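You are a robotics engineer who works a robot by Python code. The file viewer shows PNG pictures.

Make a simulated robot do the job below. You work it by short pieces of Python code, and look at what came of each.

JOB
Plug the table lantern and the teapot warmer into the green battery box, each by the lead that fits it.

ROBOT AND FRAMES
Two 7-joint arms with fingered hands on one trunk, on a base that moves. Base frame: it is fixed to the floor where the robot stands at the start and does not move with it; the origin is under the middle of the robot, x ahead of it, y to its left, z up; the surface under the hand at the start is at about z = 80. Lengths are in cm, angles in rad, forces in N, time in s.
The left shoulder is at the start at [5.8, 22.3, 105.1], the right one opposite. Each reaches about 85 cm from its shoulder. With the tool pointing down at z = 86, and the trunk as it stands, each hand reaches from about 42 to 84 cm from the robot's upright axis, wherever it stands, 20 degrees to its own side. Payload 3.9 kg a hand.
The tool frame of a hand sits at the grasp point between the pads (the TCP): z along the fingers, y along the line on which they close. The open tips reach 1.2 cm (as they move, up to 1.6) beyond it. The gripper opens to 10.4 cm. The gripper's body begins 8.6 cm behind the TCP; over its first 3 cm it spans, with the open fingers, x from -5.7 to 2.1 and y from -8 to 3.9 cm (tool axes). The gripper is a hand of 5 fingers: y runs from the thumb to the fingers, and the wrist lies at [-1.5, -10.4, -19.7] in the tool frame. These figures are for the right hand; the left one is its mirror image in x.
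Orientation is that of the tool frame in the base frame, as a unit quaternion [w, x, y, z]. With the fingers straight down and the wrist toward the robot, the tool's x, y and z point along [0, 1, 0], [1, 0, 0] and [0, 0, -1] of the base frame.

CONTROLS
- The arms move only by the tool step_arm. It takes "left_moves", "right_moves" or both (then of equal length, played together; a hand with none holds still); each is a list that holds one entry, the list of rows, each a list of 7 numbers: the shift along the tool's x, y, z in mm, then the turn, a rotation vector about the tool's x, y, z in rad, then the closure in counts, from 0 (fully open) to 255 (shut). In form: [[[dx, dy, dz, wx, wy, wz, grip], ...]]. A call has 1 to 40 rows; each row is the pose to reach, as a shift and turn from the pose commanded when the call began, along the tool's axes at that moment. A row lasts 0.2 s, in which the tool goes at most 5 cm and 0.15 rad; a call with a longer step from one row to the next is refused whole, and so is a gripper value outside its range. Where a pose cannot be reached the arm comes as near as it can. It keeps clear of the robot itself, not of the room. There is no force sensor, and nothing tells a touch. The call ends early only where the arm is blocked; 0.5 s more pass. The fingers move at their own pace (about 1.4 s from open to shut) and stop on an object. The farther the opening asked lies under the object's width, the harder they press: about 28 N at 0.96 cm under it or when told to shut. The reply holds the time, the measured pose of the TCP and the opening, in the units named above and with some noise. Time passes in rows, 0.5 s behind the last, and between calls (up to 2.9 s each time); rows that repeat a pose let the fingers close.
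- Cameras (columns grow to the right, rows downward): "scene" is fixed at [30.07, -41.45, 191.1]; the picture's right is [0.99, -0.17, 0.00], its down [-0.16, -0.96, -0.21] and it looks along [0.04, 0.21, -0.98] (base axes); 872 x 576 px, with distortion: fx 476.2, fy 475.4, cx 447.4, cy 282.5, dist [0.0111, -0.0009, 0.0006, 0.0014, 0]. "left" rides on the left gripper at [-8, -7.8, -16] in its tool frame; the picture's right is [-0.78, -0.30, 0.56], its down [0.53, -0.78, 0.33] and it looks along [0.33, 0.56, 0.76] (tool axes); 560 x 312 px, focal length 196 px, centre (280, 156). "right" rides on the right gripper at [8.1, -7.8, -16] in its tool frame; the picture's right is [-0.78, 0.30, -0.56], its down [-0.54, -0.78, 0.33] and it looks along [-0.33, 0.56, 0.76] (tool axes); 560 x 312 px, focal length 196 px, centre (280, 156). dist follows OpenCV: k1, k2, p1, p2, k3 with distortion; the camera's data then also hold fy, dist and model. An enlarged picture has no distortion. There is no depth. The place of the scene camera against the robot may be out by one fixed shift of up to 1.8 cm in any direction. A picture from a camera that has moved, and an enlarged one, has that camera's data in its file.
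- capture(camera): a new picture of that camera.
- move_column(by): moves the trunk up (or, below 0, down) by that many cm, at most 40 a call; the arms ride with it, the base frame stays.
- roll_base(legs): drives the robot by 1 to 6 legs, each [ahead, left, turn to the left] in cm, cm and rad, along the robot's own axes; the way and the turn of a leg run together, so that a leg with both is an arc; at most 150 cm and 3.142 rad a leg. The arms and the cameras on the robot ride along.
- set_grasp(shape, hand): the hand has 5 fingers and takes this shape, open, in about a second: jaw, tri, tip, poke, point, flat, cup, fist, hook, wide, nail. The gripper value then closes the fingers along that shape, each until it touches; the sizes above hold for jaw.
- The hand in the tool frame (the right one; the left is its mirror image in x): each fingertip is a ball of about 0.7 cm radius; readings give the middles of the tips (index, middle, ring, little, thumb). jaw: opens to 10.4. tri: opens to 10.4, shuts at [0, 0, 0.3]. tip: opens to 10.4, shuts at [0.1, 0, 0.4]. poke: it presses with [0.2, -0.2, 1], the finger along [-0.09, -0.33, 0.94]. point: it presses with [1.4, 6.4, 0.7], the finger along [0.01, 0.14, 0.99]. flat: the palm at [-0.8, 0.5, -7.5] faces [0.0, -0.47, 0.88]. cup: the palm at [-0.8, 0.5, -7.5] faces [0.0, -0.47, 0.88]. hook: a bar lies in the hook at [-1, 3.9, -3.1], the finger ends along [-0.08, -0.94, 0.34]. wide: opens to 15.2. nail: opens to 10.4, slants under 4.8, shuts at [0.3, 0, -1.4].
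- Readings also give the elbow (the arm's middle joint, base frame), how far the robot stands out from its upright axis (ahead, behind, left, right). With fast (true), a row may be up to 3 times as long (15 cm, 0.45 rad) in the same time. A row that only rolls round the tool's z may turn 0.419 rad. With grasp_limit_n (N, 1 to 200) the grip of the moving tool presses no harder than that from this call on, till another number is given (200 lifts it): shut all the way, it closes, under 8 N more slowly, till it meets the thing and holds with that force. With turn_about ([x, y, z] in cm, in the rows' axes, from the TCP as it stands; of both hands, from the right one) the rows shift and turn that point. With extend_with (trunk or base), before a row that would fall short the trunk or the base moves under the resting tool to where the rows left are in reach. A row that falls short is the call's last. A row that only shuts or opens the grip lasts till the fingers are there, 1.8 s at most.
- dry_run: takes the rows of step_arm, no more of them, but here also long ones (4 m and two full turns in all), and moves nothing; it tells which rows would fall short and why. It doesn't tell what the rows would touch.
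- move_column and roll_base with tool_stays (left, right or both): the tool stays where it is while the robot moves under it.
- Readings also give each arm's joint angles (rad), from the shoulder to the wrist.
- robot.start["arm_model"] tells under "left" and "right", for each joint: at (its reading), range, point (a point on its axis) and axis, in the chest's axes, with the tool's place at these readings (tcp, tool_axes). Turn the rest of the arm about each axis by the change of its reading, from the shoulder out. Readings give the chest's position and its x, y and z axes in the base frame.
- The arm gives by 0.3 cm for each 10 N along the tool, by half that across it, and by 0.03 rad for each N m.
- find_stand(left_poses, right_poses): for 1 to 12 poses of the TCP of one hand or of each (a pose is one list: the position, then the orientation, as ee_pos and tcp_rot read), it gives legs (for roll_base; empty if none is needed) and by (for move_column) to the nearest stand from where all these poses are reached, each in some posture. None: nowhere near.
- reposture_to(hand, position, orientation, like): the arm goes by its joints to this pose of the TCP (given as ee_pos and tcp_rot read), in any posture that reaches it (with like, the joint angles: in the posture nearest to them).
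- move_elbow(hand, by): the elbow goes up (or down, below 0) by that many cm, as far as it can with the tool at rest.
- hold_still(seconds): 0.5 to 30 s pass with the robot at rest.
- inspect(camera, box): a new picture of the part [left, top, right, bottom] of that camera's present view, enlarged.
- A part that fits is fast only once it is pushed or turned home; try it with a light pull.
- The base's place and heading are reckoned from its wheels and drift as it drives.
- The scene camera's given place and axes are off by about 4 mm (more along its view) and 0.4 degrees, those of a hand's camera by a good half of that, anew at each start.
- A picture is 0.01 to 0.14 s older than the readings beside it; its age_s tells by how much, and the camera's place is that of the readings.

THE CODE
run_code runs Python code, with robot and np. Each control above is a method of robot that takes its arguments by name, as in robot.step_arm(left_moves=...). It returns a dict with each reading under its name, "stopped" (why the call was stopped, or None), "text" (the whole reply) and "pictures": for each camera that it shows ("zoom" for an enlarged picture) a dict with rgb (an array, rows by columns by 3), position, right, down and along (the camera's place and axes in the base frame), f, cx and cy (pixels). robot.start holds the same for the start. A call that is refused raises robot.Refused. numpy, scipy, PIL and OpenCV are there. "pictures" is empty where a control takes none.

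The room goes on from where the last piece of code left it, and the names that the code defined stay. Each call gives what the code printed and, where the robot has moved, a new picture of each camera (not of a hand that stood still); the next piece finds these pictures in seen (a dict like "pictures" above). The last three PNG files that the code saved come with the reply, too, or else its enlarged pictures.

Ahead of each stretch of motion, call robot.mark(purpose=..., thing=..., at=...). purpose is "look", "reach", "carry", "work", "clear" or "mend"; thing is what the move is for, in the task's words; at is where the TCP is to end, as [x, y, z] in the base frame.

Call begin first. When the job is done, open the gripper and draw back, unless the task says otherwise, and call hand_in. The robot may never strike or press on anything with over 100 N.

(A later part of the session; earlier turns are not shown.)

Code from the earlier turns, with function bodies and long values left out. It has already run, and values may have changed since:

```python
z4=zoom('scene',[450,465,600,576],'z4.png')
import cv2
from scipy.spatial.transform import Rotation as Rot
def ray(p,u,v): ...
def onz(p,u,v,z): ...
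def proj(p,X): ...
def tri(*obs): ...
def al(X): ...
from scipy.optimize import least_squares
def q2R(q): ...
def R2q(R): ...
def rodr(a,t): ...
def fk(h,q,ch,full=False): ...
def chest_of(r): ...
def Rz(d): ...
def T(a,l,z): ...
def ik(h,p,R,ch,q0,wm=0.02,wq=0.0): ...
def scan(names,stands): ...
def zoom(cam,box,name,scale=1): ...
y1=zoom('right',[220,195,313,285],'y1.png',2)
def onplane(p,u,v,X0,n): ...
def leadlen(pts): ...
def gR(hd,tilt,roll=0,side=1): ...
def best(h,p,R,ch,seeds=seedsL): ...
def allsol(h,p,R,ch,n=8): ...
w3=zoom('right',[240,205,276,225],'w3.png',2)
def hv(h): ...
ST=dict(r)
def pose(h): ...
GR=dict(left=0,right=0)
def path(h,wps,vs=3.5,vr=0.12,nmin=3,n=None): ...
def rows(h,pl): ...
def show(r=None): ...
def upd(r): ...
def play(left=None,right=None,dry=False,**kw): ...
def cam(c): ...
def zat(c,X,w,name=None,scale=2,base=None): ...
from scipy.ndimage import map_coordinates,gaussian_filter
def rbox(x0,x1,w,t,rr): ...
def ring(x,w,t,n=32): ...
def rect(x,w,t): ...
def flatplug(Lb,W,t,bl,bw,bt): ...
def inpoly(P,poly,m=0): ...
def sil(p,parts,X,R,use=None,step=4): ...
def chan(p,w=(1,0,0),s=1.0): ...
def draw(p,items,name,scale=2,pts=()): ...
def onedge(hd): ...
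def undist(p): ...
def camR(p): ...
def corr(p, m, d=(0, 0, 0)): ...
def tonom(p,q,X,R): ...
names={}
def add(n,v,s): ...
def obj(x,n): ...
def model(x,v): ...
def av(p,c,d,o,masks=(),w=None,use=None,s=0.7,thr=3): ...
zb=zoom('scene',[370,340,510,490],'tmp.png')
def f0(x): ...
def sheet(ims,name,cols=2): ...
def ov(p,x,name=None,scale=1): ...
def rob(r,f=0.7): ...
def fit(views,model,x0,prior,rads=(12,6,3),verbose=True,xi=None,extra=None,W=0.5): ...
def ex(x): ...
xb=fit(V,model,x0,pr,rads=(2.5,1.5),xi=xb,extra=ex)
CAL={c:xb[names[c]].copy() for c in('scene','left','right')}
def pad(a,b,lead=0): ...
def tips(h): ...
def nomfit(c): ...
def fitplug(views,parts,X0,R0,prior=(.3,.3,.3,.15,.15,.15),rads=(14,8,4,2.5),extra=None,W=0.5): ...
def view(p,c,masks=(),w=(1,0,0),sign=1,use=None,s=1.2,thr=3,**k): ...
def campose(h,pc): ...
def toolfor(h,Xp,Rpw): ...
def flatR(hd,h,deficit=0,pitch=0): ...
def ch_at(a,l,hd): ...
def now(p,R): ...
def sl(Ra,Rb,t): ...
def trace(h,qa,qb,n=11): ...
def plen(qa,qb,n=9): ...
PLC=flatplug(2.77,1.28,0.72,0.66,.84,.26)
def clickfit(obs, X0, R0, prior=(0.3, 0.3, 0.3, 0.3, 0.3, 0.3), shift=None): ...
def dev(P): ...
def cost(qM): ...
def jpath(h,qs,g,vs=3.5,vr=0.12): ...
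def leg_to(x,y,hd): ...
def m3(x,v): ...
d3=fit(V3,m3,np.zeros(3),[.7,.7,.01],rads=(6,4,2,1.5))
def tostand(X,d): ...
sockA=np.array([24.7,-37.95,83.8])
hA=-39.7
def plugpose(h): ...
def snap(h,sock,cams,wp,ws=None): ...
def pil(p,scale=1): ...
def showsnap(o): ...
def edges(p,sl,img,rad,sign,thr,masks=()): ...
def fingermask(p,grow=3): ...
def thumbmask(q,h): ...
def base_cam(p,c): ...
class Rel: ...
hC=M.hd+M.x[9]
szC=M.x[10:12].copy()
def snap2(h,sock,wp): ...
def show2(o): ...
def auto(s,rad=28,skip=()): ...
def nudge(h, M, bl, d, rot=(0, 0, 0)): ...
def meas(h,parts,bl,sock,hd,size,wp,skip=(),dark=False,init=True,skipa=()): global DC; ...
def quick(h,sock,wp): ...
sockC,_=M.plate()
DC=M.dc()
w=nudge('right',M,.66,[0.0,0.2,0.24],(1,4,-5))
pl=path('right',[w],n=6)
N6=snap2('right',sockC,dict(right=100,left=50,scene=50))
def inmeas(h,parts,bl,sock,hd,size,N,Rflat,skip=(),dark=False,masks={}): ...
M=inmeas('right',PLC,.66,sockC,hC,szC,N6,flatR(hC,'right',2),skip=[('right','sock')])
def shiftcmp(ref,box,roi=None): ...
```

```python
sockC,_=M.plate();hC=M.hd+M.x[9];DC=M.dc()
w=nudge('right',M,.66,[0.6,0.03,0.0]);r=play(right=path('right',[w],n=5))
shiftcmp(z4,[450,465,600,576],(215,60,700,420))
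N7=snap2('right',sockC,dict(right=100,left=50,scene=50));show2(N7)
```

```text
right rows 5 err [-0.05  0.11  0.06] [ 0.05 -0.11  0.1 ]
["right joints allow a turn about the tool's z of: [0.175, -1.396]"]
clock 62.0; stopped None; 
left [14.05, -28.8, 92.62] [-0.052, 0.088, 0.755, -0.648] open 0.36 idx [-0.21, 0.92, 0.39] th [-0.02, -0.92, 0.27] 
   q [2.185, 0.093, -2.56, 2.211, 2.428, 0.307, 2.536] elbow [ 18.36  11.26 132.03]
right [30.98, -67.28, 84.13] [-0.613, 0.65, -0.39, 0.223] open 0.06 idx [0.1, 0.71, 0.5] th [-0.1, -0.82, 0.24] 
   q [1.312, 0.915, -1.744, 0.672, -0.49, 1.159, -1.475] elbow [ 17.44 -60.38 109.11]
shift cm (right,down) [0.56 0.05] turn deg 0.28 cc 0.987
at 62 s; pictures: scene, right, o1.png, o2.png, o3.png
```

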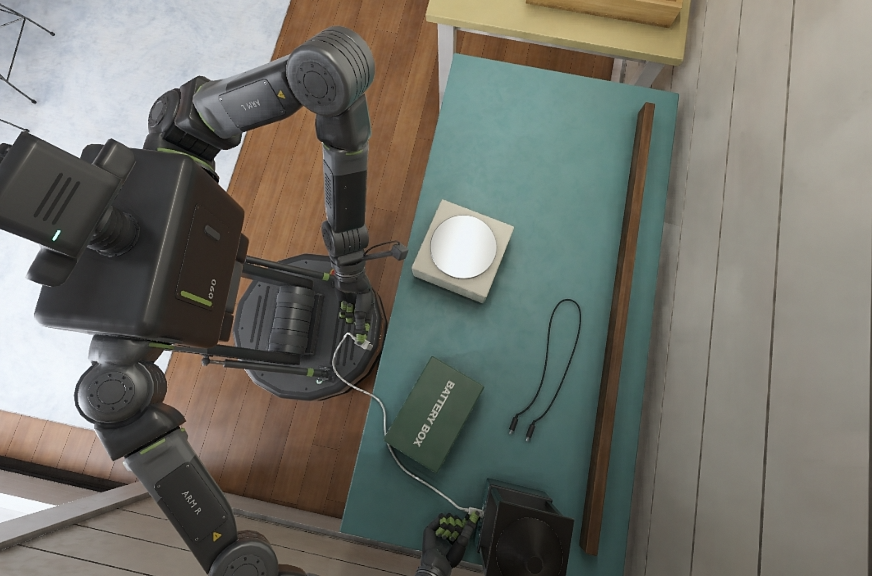

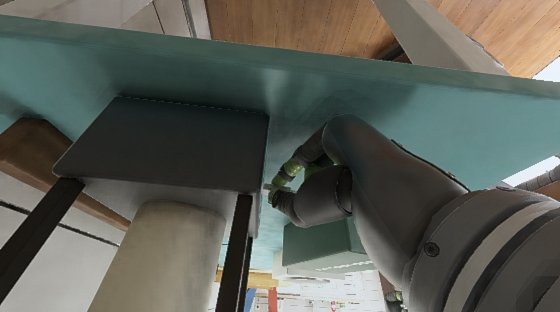

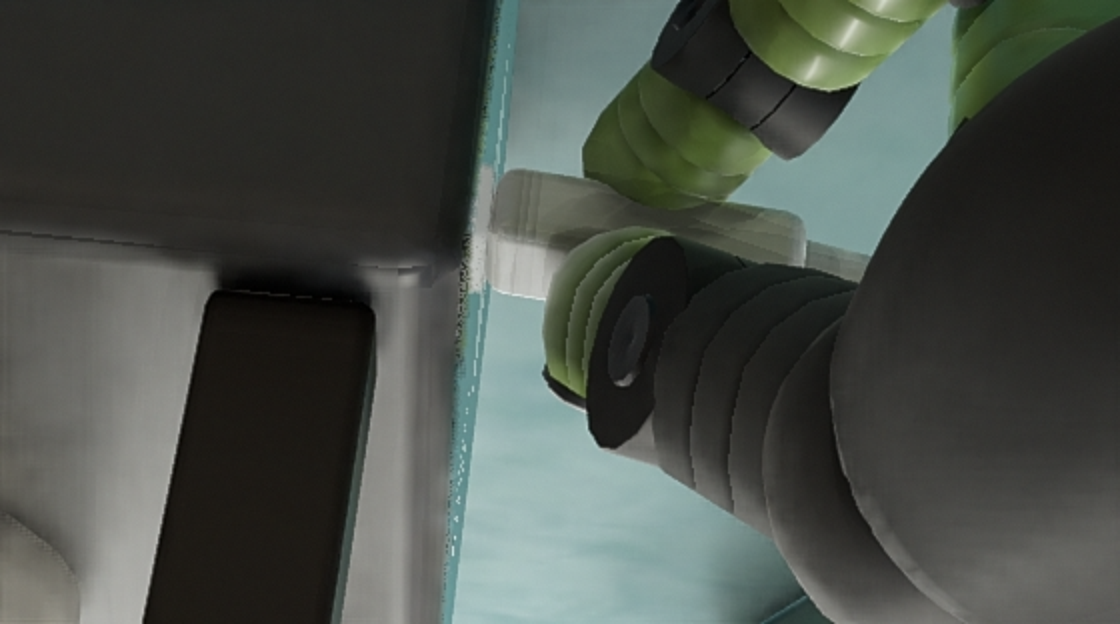

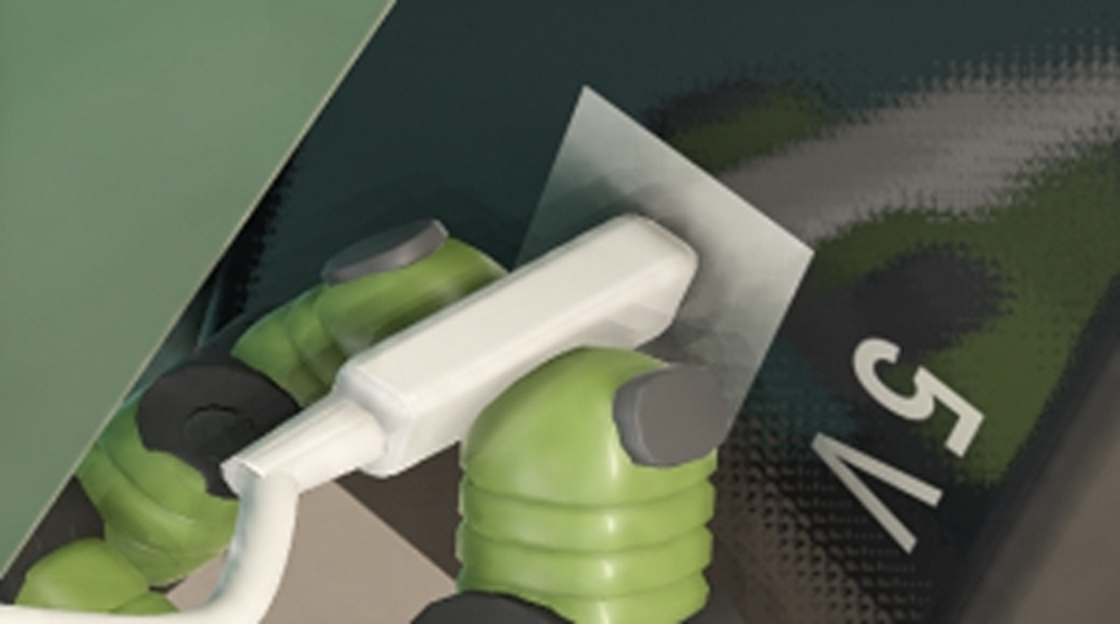

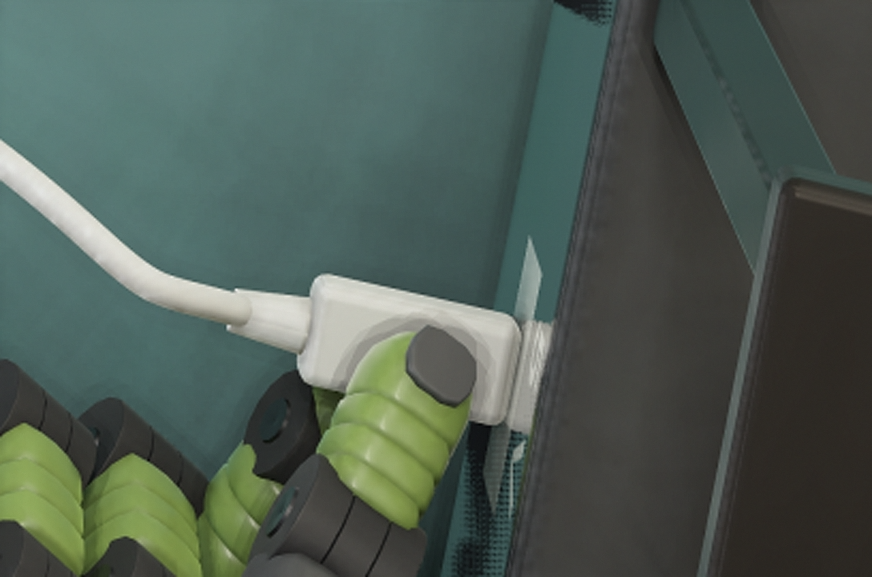

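```python
M=inmeas('right',PLC,.66,sockC+0.25*hv(hC),hC,szC,N7,flatR(hC,'right',0),skip=[('right','sock')])
sockC,_=M.plate()
w=nudge('right',M,.66,[-0.75,0,0])
robot.mark(purpose='work',thing='white lead, light pull at the table lantern',at=list(w[0]))
r=play(right=path('right',[w],n=4))
shiftcmp(z4,[450,465,600,576],(215,60,700,420))
N8=snap2('right',sockC,dict(right=100,left=50,scene=50))
M=inmeas('right',PLC,.66,sockC,hC,szC,N8,flatR(hC,'right',0),skip=[('right','sock')]);show2(N8)
```

```text
left sock [-2  0] 0.86; scene sock [-3 -4] 0.53; 
click res [-0.01  0.03  0.02 -0.01]
n [113, 118] med [0.01, 0.25]
grid 1.37 (np.float64(-0.06000000000000061), -2, -6)
n [57, 115, 104, 111] med [0.23, 0.01, 0.24, 0.25]
socket [ 32.64 -67.34  84.09] -22.36 size [3.04 2.24] | tip (ahead,left,up) [ 0.63  0.04 -0.02] front [-0.03  0.04  0.02] yaw 0.1 pitch up -4.0 roll(left side up) 0.7
in hand [ 0.99 -0.37  1.26] [ 0.86 -0.17  0.48] [0.12 0.98 0.13] cam shifts [array([0., 0., 0.]), array([ 0.02,  0.07, -0.01]), array([0.12, 0.03, 0.32])]
right rows 4 err [ 0.53 -0.19  0.2 ] [-0.16 -0.21 -0.43]
["right joints allow a turn about the tool's z of: [0.175, -1.396]"]
clock 63.1; stopped None; 
left [14.29, -28.91, 92.77] [-0.052, 0.087, 0.756, -0.647] open 0.36 idx [-0.21, 0.92, 0.39] th [-0.02, -0.92, 0.27] 
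   q [2.187, 0.093, -2.56, 2.213, 2.428, 0.307, 2.534] elbow [ 18.04  11.46 132.31]
right [30.82, -67.18, 84.33] [-0.612, 0.649, -0.391, 0.227] open 0.07 idx [0.1, 0.71, 0.5] th [0.23, -1.0, 0.19] 
   q [1.321, 0.953, -1.744, 0.745, -0.501, 1.121, -1.456] elbow [ 17.11 -61.22 109.57]
shift cm (right,down) [0.6  0.05] turn deg 0.31 cc 0.987
left sock [-5  1] 0.83; scene sock [3 4] 0.55; 
click res [-0.    0.02  0.01 -0.01]
n [112, 120] med [0.05, 0.25]
grid 1.39 (np.float64(-0.06000000000000061), -4, -10)
n [59, 109, 94, 113] med [0.24, 0.01, 0.24, 0.25]
socket [ 32.61 -67.37  84.03] -22.42 size [3.04 2.23] | tip (ahead,left,up) [ 0.6   0.02 -0.05] front [-0.05  0.04  0.06] yaw -1.9 pitch up -9.0 roll(left side up) 1.1
in hand [ 1.18 -0.18  1.31] [ 0.88 -0.08  0.47] [0.04 0.99 0.09] cam shifts [array([ 0., -0.,  0.]), array([ 0.01,  0.05, -0.02]), array([0.06, 0.01, 0.24])]
at 63 s; pictures: scene, o1.png, o2.png, o3.png
```

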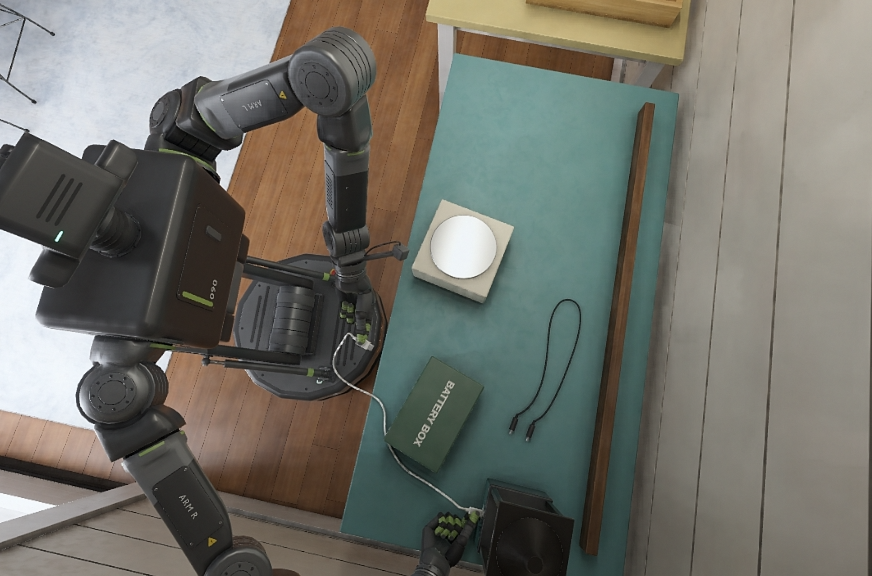

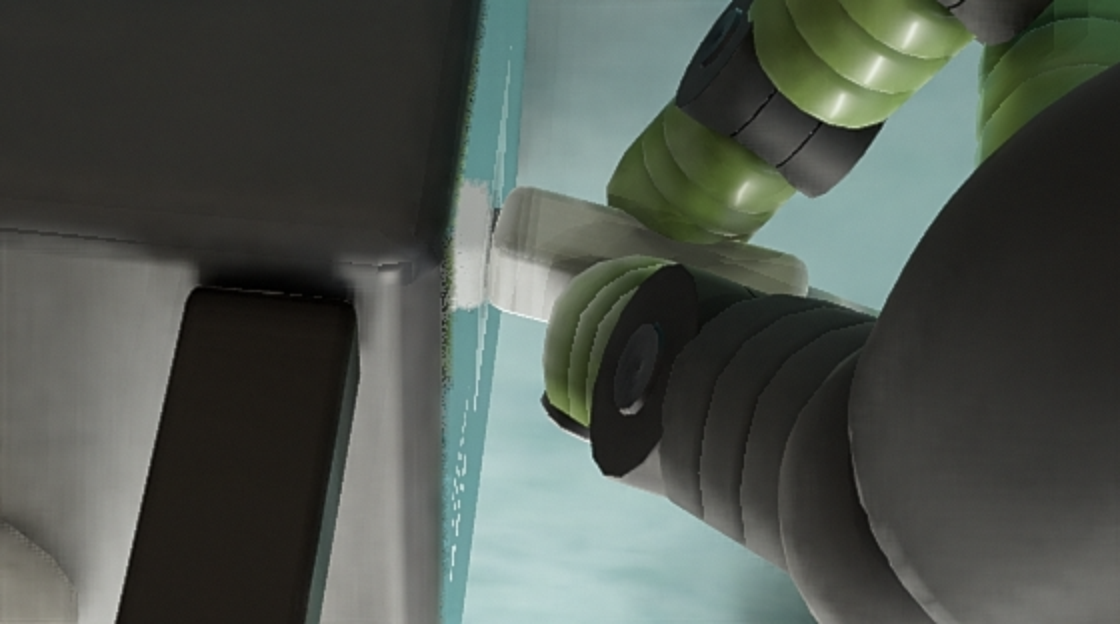

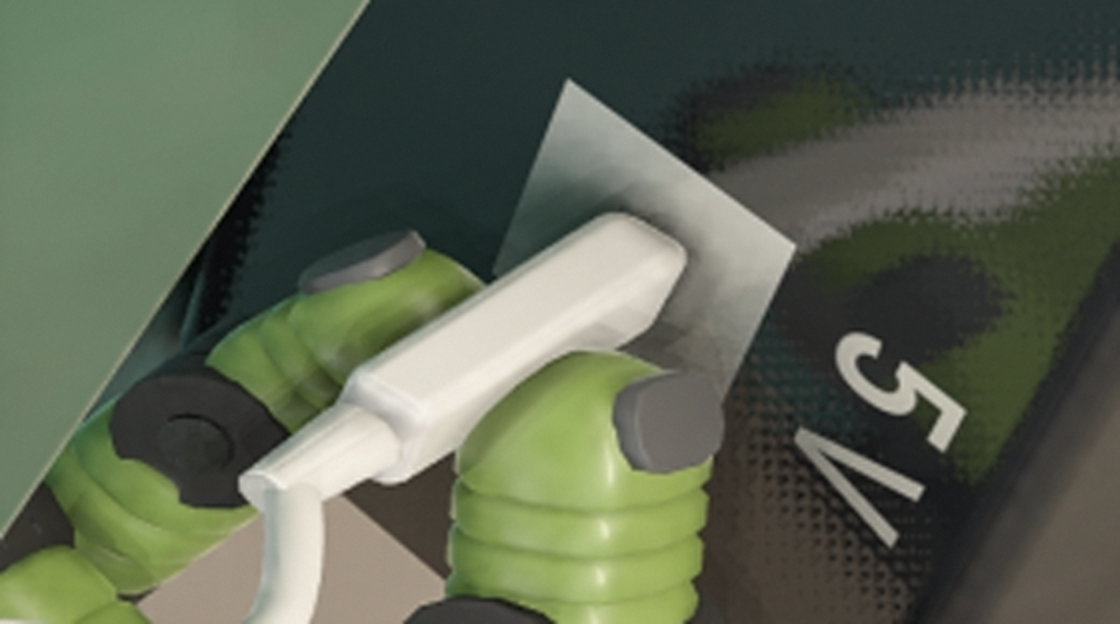

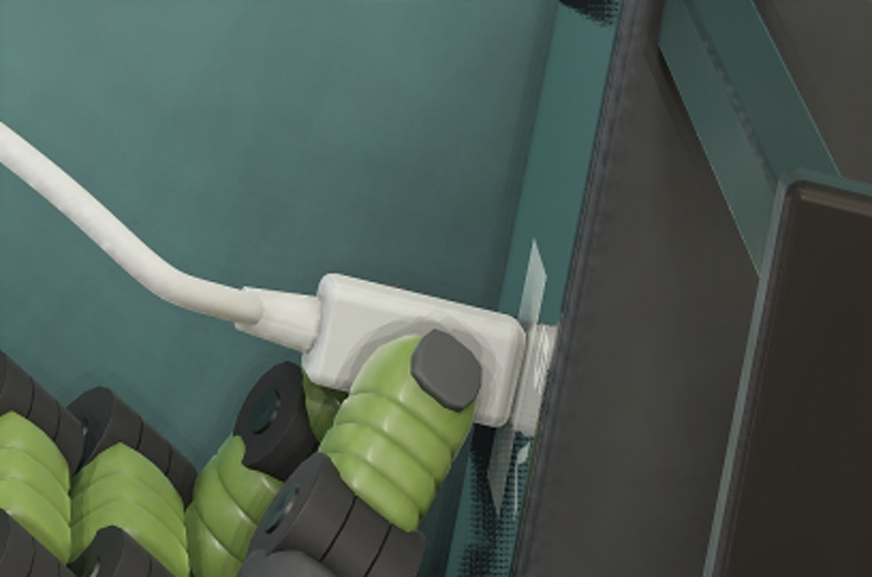

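```python
w=nudge('right',M,.66,[-0.35,-0.05,-0.27])
r=play(right=path('right',[w],n=3))
shiftcmp(z4,[450,465,600,576],(215,60,700,420))
N8=snap2('right',sockC,dict(right=100,left=50,scene=50))
M=inmeas('right',PLC,.66,sockC,hC,szC,N8,flatR(hC,'right',0),skip=[('right','sock')]);show2(N8)
```

```text
right rows 3 err [ 0.37 -0.09  0.14] [ 0.07 -0.22 -0.01]
["right joints allow a turn about the tool's z of: [0.175, -1.396]"]
clock 64.0; stopped None; 
left [14.3, -28.88, 92.76] [-0.052, 0.087, 0.756, -0.647] open 0.36 idx [-0.21, 0.92, 0.39] th [-0.02, -0.92, 0.27] 
   q [2.187, 0.091, -2.56, 2.213, 2.429, 0.309, 2.534] elbow [ 18.13  11.3  132.43]
right [30.85, -67.18, 84.2] [-0.613, 0.648, -0.39, 0.228] open 0.07 idx [0.04, 0.72, 0.47] th [0.22, -0.97, 0.29] 
   q [1.316, 0.958, -1.74, 0.752, -0.497, 1.115, -1.461] elbow [ 16.76 -61.64 109.41]
shift cm (right,down) [0.6  0.05] turn deg 0.31 cc 0.987
left sock [-6  1] 0.86; scene sock [3 4] 0.54; 
click res [-0.    0.02  0.01 -0.01]
n [107, 120] med [0.01, 0.24]
grid 1.41 (np.float64(-0.06000000000000061), -4, -10)
n [55, 108, 90, 112] med [0.02, 0.01, 0.23, 0.25]
socket [ 32.6  -67.37  84.02] -22.44 size [3.04 2.23] | tip (ahead,left,up) [ 0.58  0.01 -0.04] front [-0.07  0.04  0.06] yaw -2.6 pitch up -8.4 roll(left side up) 1.7
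in hand [ 1.12 -0.27  1.26] [ 0.89 -0.08  0.46] [0.04 0.99 0.1 ] cam shifts [array([ 0.,  0., -0.]), array([ 0.01,  0.04, -0.01]), array([ 0.06, -0.01,  0.19])]
at 64 s; pictures: scene, o1.png, o2.png, o3.png
```

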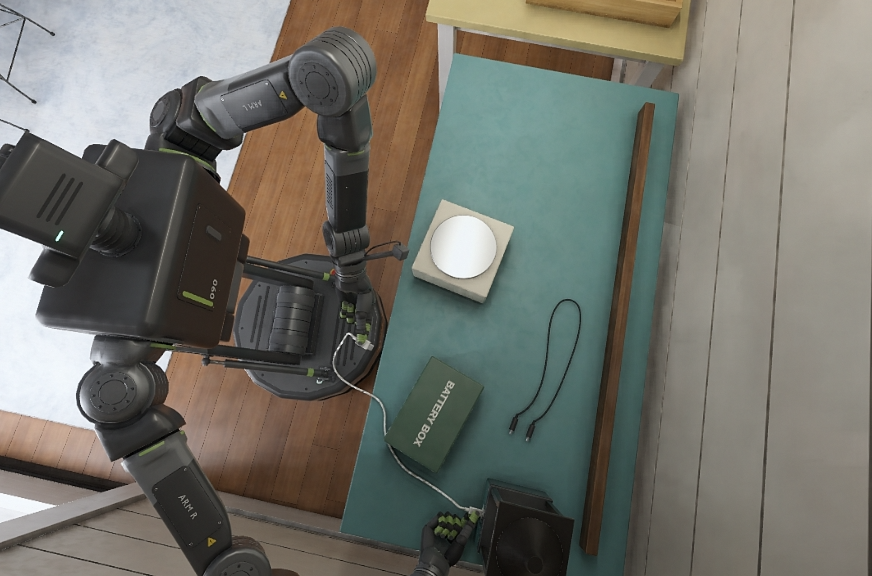

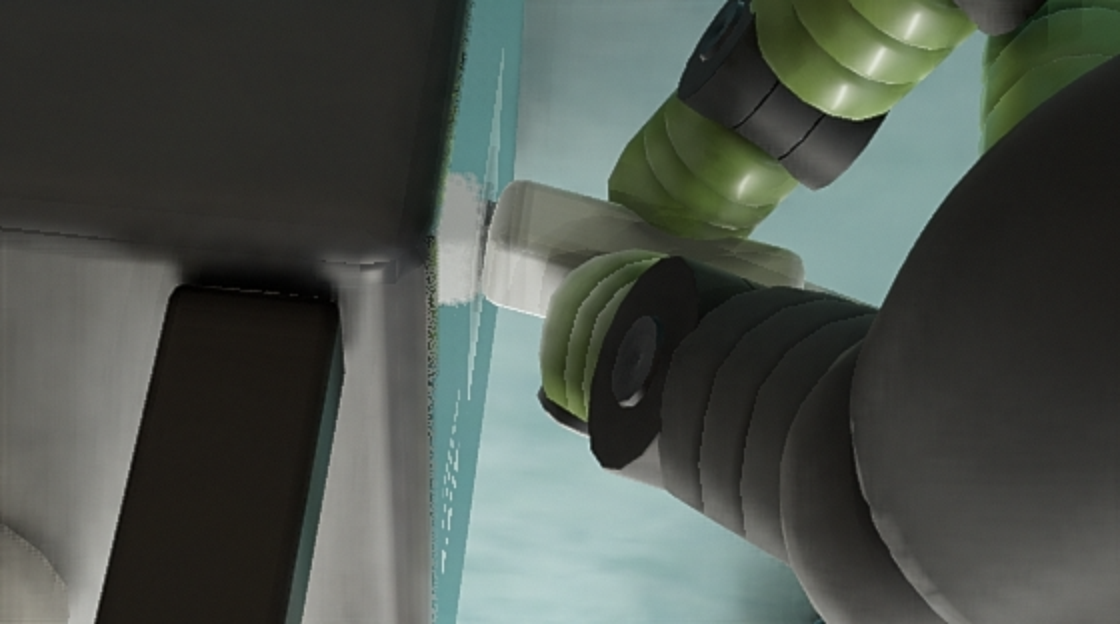

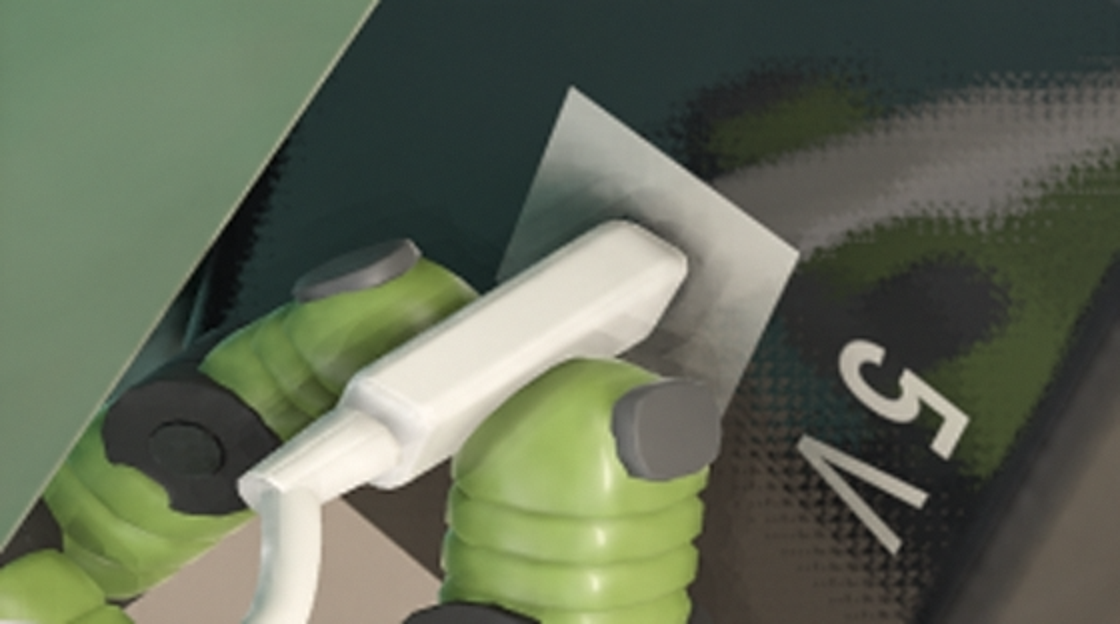

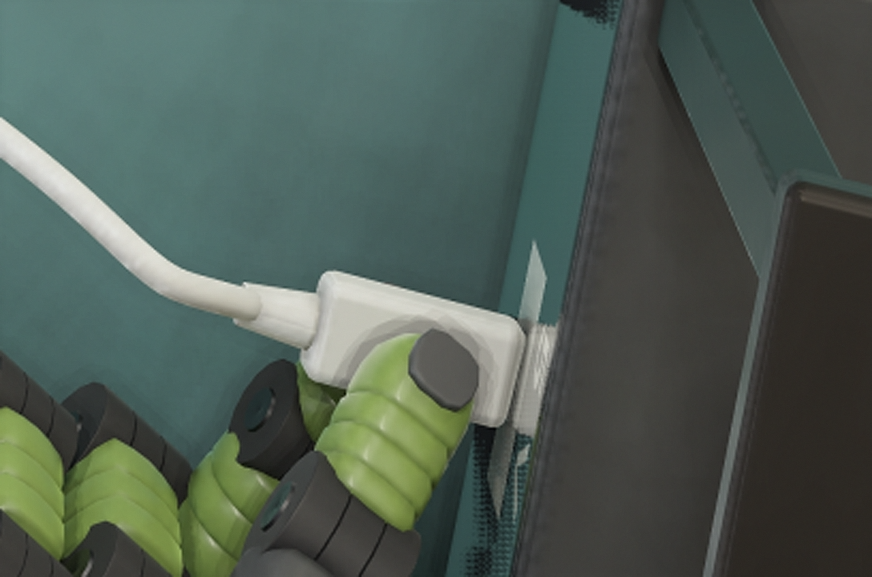

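```python
p,R=pose('right');Sx,Sr=M.plate()
p1=p+Sr@[0.6,0,-0.08]
for P in [(-1.1,4.1,-7.6),(1.5,3.7,-7.8),(1,3.9,-3.6),(0.1,2.0,0.4)]: print(P,(p1+R@P)[2])
robot.mark(purpose='clear',thing='white lead, thin plug',at=list(p1+Sr@[-9,-4,12]))
GR['right']=255
pl=[(p+(p1-p)*0.5,R,255),(p1,R,255),(p1,R,255),(p1,R,212),(p1,R,212)]
p2=p1+Sr@[-0.8,-2.8,0.15];p3=p1+Sr@[-3,-4.5,4];p4=p1+Sr@[-9,-4,12]
sv=dict(ST);ST['right_ee_pos']=list(p1);GR['right']=212;pl+=path('right',[(p2,R,212),(p3,R,212),(p4,R,200)],vs=2.2);ST.update(sv)
play(right=pl,dry=True);r=play(right=pl)
shiftcmp(z4,[450,465,600,576],(215,60,700,420))
k1=zat('left',sockC,50,'o1.png');k2=zat('scene',sockC,50,'o2.png');k3=zat('right',sockC,100,'o3.png')
```

```text
(-1.1, 4.1, -7.6) 81.43019037626144
(1.5, 3.7, -7.8) 81.37304669034576
(1, 3.9, -3.6) 80.66388856492128
(0.1, 2.0, 0.4) 82.09896728905125
every row is in reach
right fingertips at the last pose, as now bent (base frame): [[21.4, -67.3, 95.2], [16.2, -70.4, 97.2], [14.7, -69.7, 97.8], [13.7, -69.0, 98.1], [21.7, -67.5, 96.8]]
right rows 16 err [-0.4   0.18 -0.1 ] [0.16 0.1  0.17]
["right joints allow a turn about the tool's z of: [1.047, -1.047]"]
clock 68.5; stopped None; 
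left [14.02, -28.78, 92.75] [-0.052, 0.087, 0.755, -0.647] open 0.36 idx [-0.21, 0.92, 0.39] th [-0.02, -0.92, 0.27] 
   q [2.192, 0.094, -2.557, 2.215, 2.428, 0.304, 2.536] elbow [ 18.39  11.33 132.02]
right [21.16, -67.49, 96.02] [-0.614, 0.648, -0.39, 0.226] open 2.08 idx [-0.09, 1.76, 0.38] th [0.04, -1.87, 0.27] 
   q [1.611, 1.393, -1.766, 1.299, -0.71, 1.166, -1.192] elbow [  5.93 -68.87 115.23]
shift cm (right,down) [0.6  0.05] turn deg 0.3 cc 0.987
at 68 s; pictures: scene, right, o1.png, o2.png, o3.png
```

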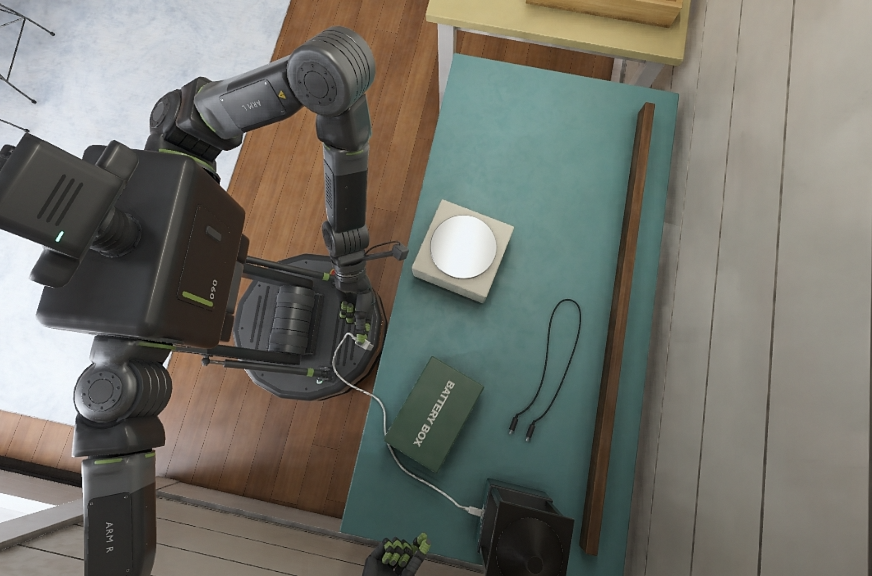

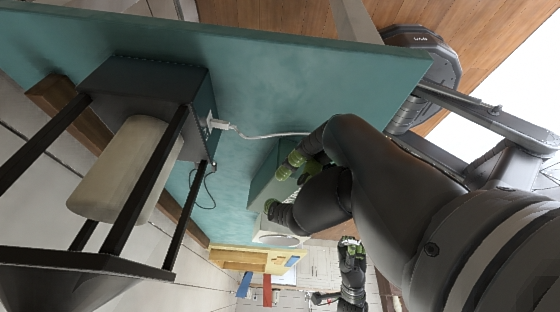

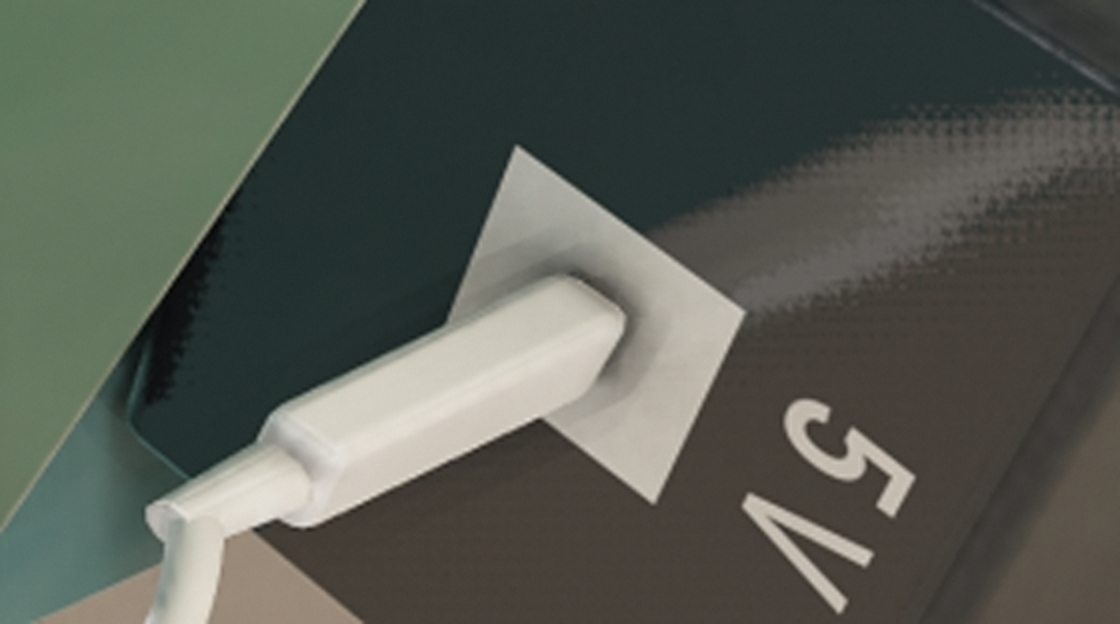

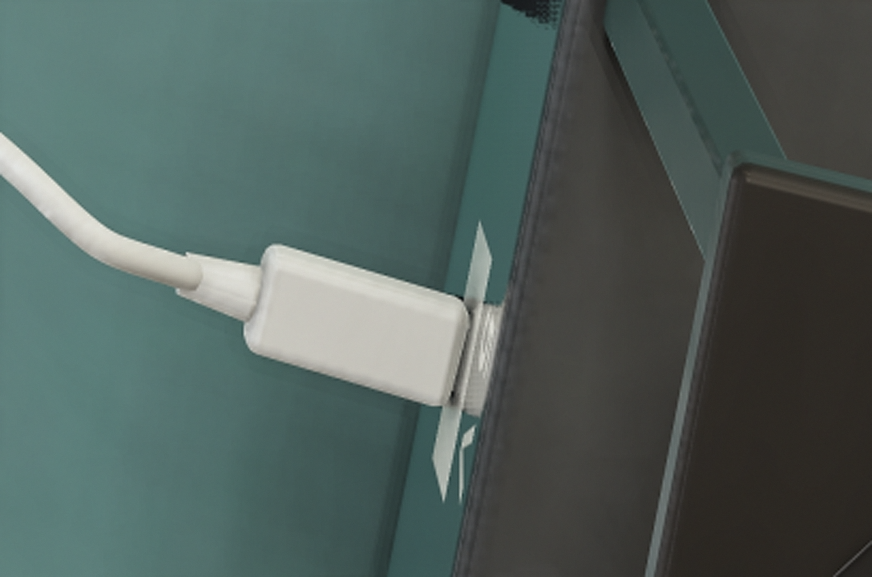

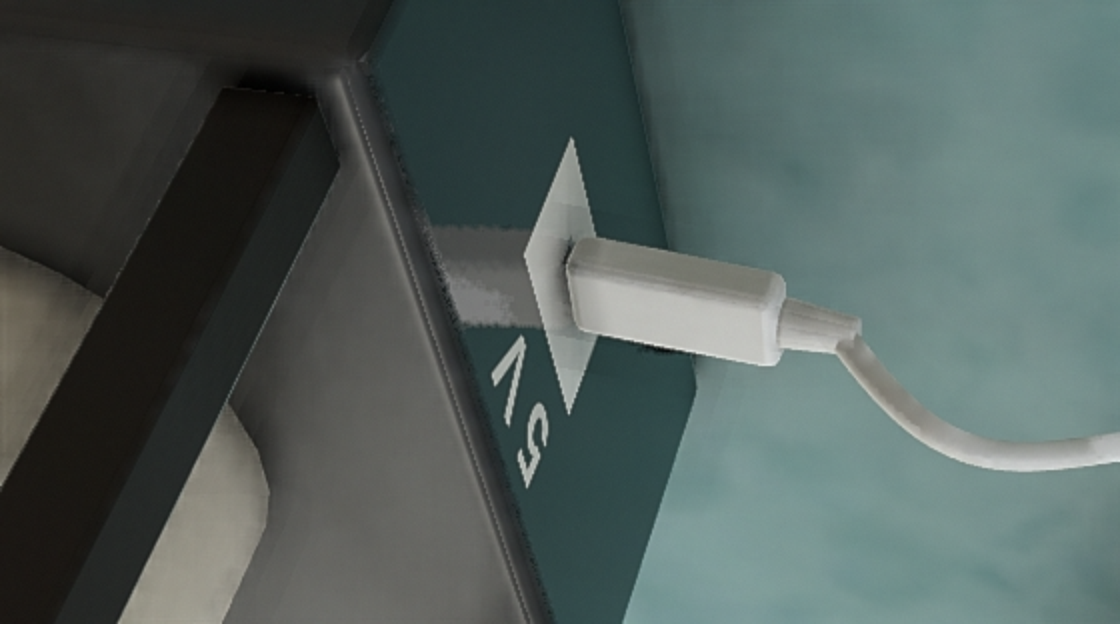

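```python
KC=dict(left=k1,scene=k2,right=k3)
N1=snap('left',sockA,['left','scene'],dict(left=100,scene=70),dict(left=110,scene=200));showsnap(N1)
bW=zat('left',sockA-10*hv(hA+90),70,'o3.png')
```

```text
at 68 s; pictures: o1.png, o2.png, o3.png
```

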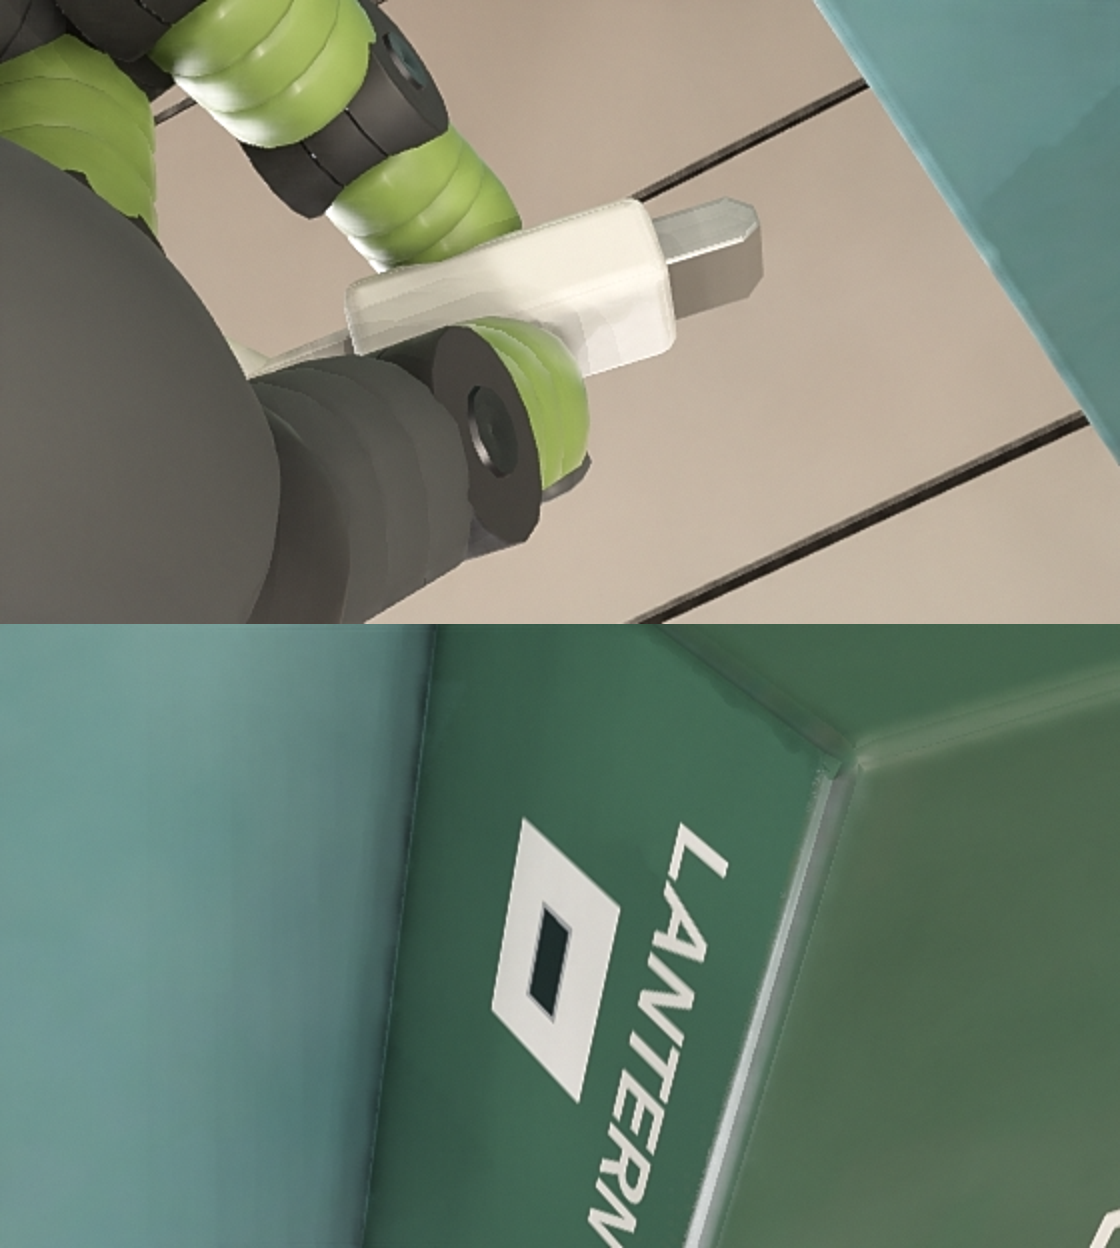

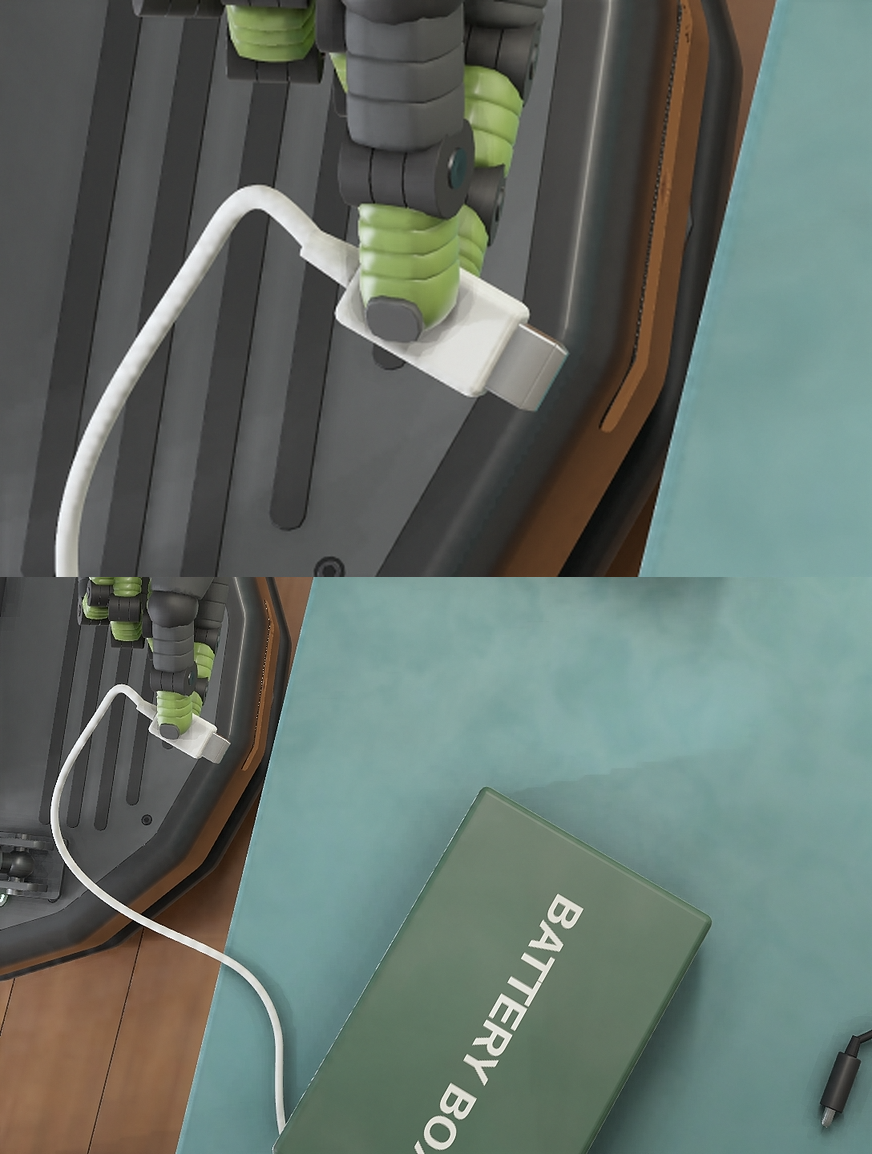

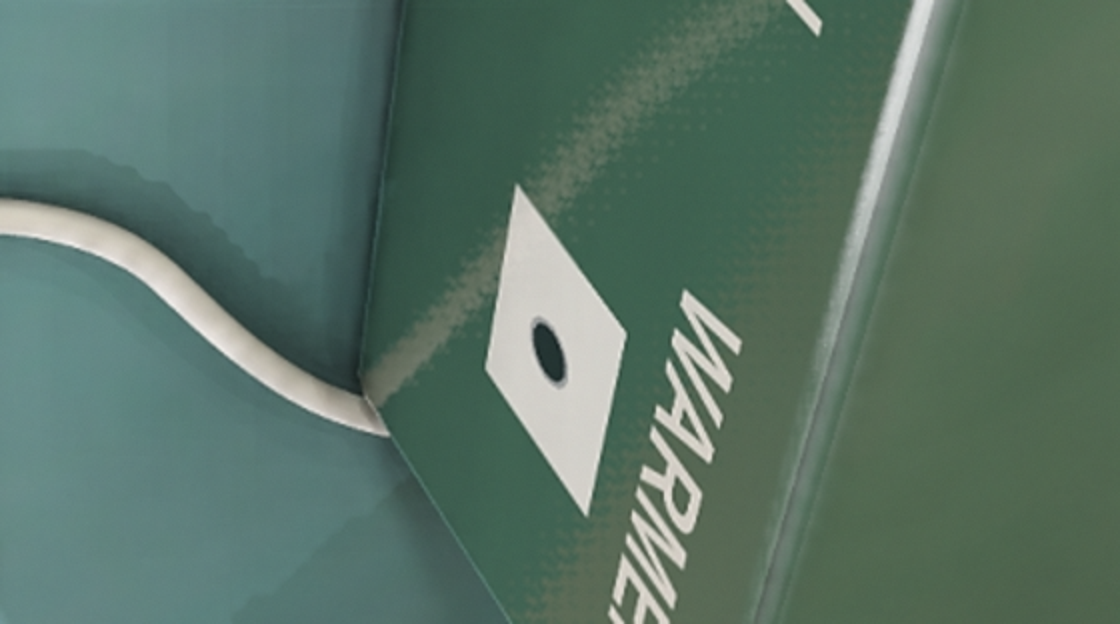

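```python
bL=zoom('left',[300,25,540,200],'tmp.png');bLb=zoom('left',[335,45,425,125],'tmp.png');bLc=zoom('left',[330,125,420,205],'tmp.png');bLd=zoom('left',[420,25,530,100],'tmp.png')
bS=zoom('scene',[370,340,510,490],'tmp.png');shiftcmp(zb,[370,340,510,490],(230,50,620,520))
# x: box x,y,z(bottom),hd, D,W,H, offA,offW,hs, plate w,h ; groups of camera offsets
grp=['L3','R1','S']
bx0=np.r_[tostand(np.array([26.22,-46.24,80.1]),d3),-39.7,13,20,7.6,5,-5,3.8,3.04,2.24,np.zeros(18)]
bpr=np.r_[.5,.5,.3,.5,.3,.3,.3,.2,.2,.3,.1,.1,[.02]*3+[.001]*3,[.3]*3+[.003]*3,[.3]*3+[.002]*3]
def bobj(x,o):
    R=Rz(x[3]);c=x[:3]
    if o=='box': return [rbox(-x[4]/2,x[4]/2,x[5],x[6],0.35)],c+[0,0,x[6]/2],R
    return [rect(0,x[10],x[11])],c+R@[-x[4]/2-0.01,x[7] if o=='A' else x[8],x[9]],R
def bm(x,v):
    parts,X,R=bobj(x,v['o']);i=12+6*grp.index(v['g']);return (parts,)+tonom(v['p'],corr(v['p'],x[i:i+6]),X,R)
def bv(q,g,o,masks=()):
    if o=='box': return dict(p=q,g=g,o=o,img=gaussian_filter(q['rgb'].astype(float),(.9,.9,0)),sign=0,thr=2,masks=list(masks)+[fingermask(q)],step=5)
    return dict(p=q,g=g,o=o,img=chan(q,(.33,.33,.33),.8),sign=1,thr=4,masks=masks,step=3)
qL=lambda p:corr(p,CAL['left']);qR1=lambda p:corr(corr(p,CAL['right'],xb[names['d1']]),np.zeros(6),-d3)
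th1=[[208,150],[380,0],[560,0],[560,110],[440,160],[345,215],[255,250],[208,240]]
BV=[bv(qL(N1['left']['sock']),'L3','A'),bv(qL(bW),'L3','W'),bv(qR1(w3),'R1','A'),bv(qR1(y1),'R1','W',[th1]),bv(base_cam(bS,'scene'),'S','box'),bv(qL(bL),'L3','box'),bv(qL(bLb),'L3','box'),bv(qL(bLc),'L3','box'),bv(qL(bLd),'L3','box'),bv(qR1(y1),'R1','box',[th1])]
BV[4]['img']=chan(bS,(0,0,1),1.0);BV[4]['sign']=-1;BV[4]['thr']=1.5
ck=[(0,'A',(1,-1),(262,96.5)),(0,'A',(1,1),(310,142)),(0,'A',(-1,1),(289,239.5)),(0,'A',(-1,-1),(246,193)),(1,'W',(1,-1),(258.5,91.5)),(1,'W',(1,1),(313.5,167)),(1,'W',(-1,1),(293.5,258.5)),(1,'W',(-1,-1),(243,184)),
(2,'A',(1,-1),(155,119.5)),(2,'A',(1,1),(221,103)),(2,'A',(-1,1),(302,293.5)),(2,'A',(-1,-1),(232,304))]
def f0(x):
    o=[]
    for i,ob,(a,b),uv in ck:
        _,X,R=bm(x,BV[i]);o.append(proj(BV[i]['p'],X+R@[0,a*x[10]/2,b*x[11]/2])-uv)
    _,X,R=bm(x,BV[4])
    for (a,b),uv in[((-1,1),(404,60)),((1,1),(608,180)),((1,-1),(426,514)),((-1,-1),(215,384))]: o.append((proj(BV[4]['p'],X+R@[a*x[4]/2,b*x[5]/2,x[6]/2-.3])-uv)/2)
    _,X,R=bm(x,BV[0]);x1=bobj(x,'box');q=corr(BV[0]['p'],x[12:18]);o.append((proj(q,x1[1]+x1[2]@[-x[4]/2+.15,x[5]/2-.15,x[6]/2-.15])-(422,68))/3)
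    q=corr(BV[1]['p'],x[12:18]);o.append((proj(q,x1[1]+x1[2]@[-x[4]/2+.15,-x[5]/2+.15,-x[6]/2+.15])-(181,194))/3)
    return np.r_[np.concatenate(o),(x-bx0)/bpr]
s=least_squares(f0,bx0,x_scale=bpr);print(s.fun[:36],s.x[:12])
BX=fit(BV,bm,bx0,bpr,rads=(4,3,2,1.5),xi=s.x);print(BX[:12].round(3).tolist(),fit.sd[:12],BX[12:])
sheet([draw(v['p'],[bm(BX,v)],None,1,pts=[e[6] for e in v['E']]) for v in BV[5:]+BV[:1]],'o1.png');draw(BV[4]['p'],[bm(BX,BV[4])],'o2.png',1,pts=[e[6] for e in BV[4]['E']])
```

```text
shift cm (right,down) [0. 0.] turn deg -0.0 cc 0.962
[-0.12  0.22  0.57  0.01  0.46  0.25 -0.19 -0.29 -0.3   0.13 -0.18 -0.33  0.   -0.05 -0.28  0.16 -0.14 -0.06 -0.06  0.11 -0.18  0.5   0.38 -0.55
 -0.43 -0.05  0.14 -0.24 -0.02 -0.13  0.37  0.47 -0.14 -0.09  0.59 -0.17] [ 26.24 -45.9   80.24 -39.58  13.07  19.96   7.8    5.06  -4.96   3.92   3.01   2.23]
n [110, 124, 183, 16, 238, 183, 94, 128, 134, 95] med [0.05, 0.03, 0.02, 0.18, 0.24, 0.25, 0.04, 0.26, 0.24, 0.1]
[26.26, -45.866, 80.121, -39.58, 12.954, 19.984, 8.002, 4.951, -5.119, 3.945, 3.033, 2.247] [0.04 0.09 0.08 0.06 0.04 0.06 0.03 0.02 0.03 0.02 0.01 0.01] [-0.   -0.   -0.    0.   -0.    0.    0.06  0.08 -0.02  0.   -0.    0.    0.05  0.05  0.06 -0.   -0.   -0.  ]
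at 68 s; pictures: tmp.png, o1.png, o2.png
```

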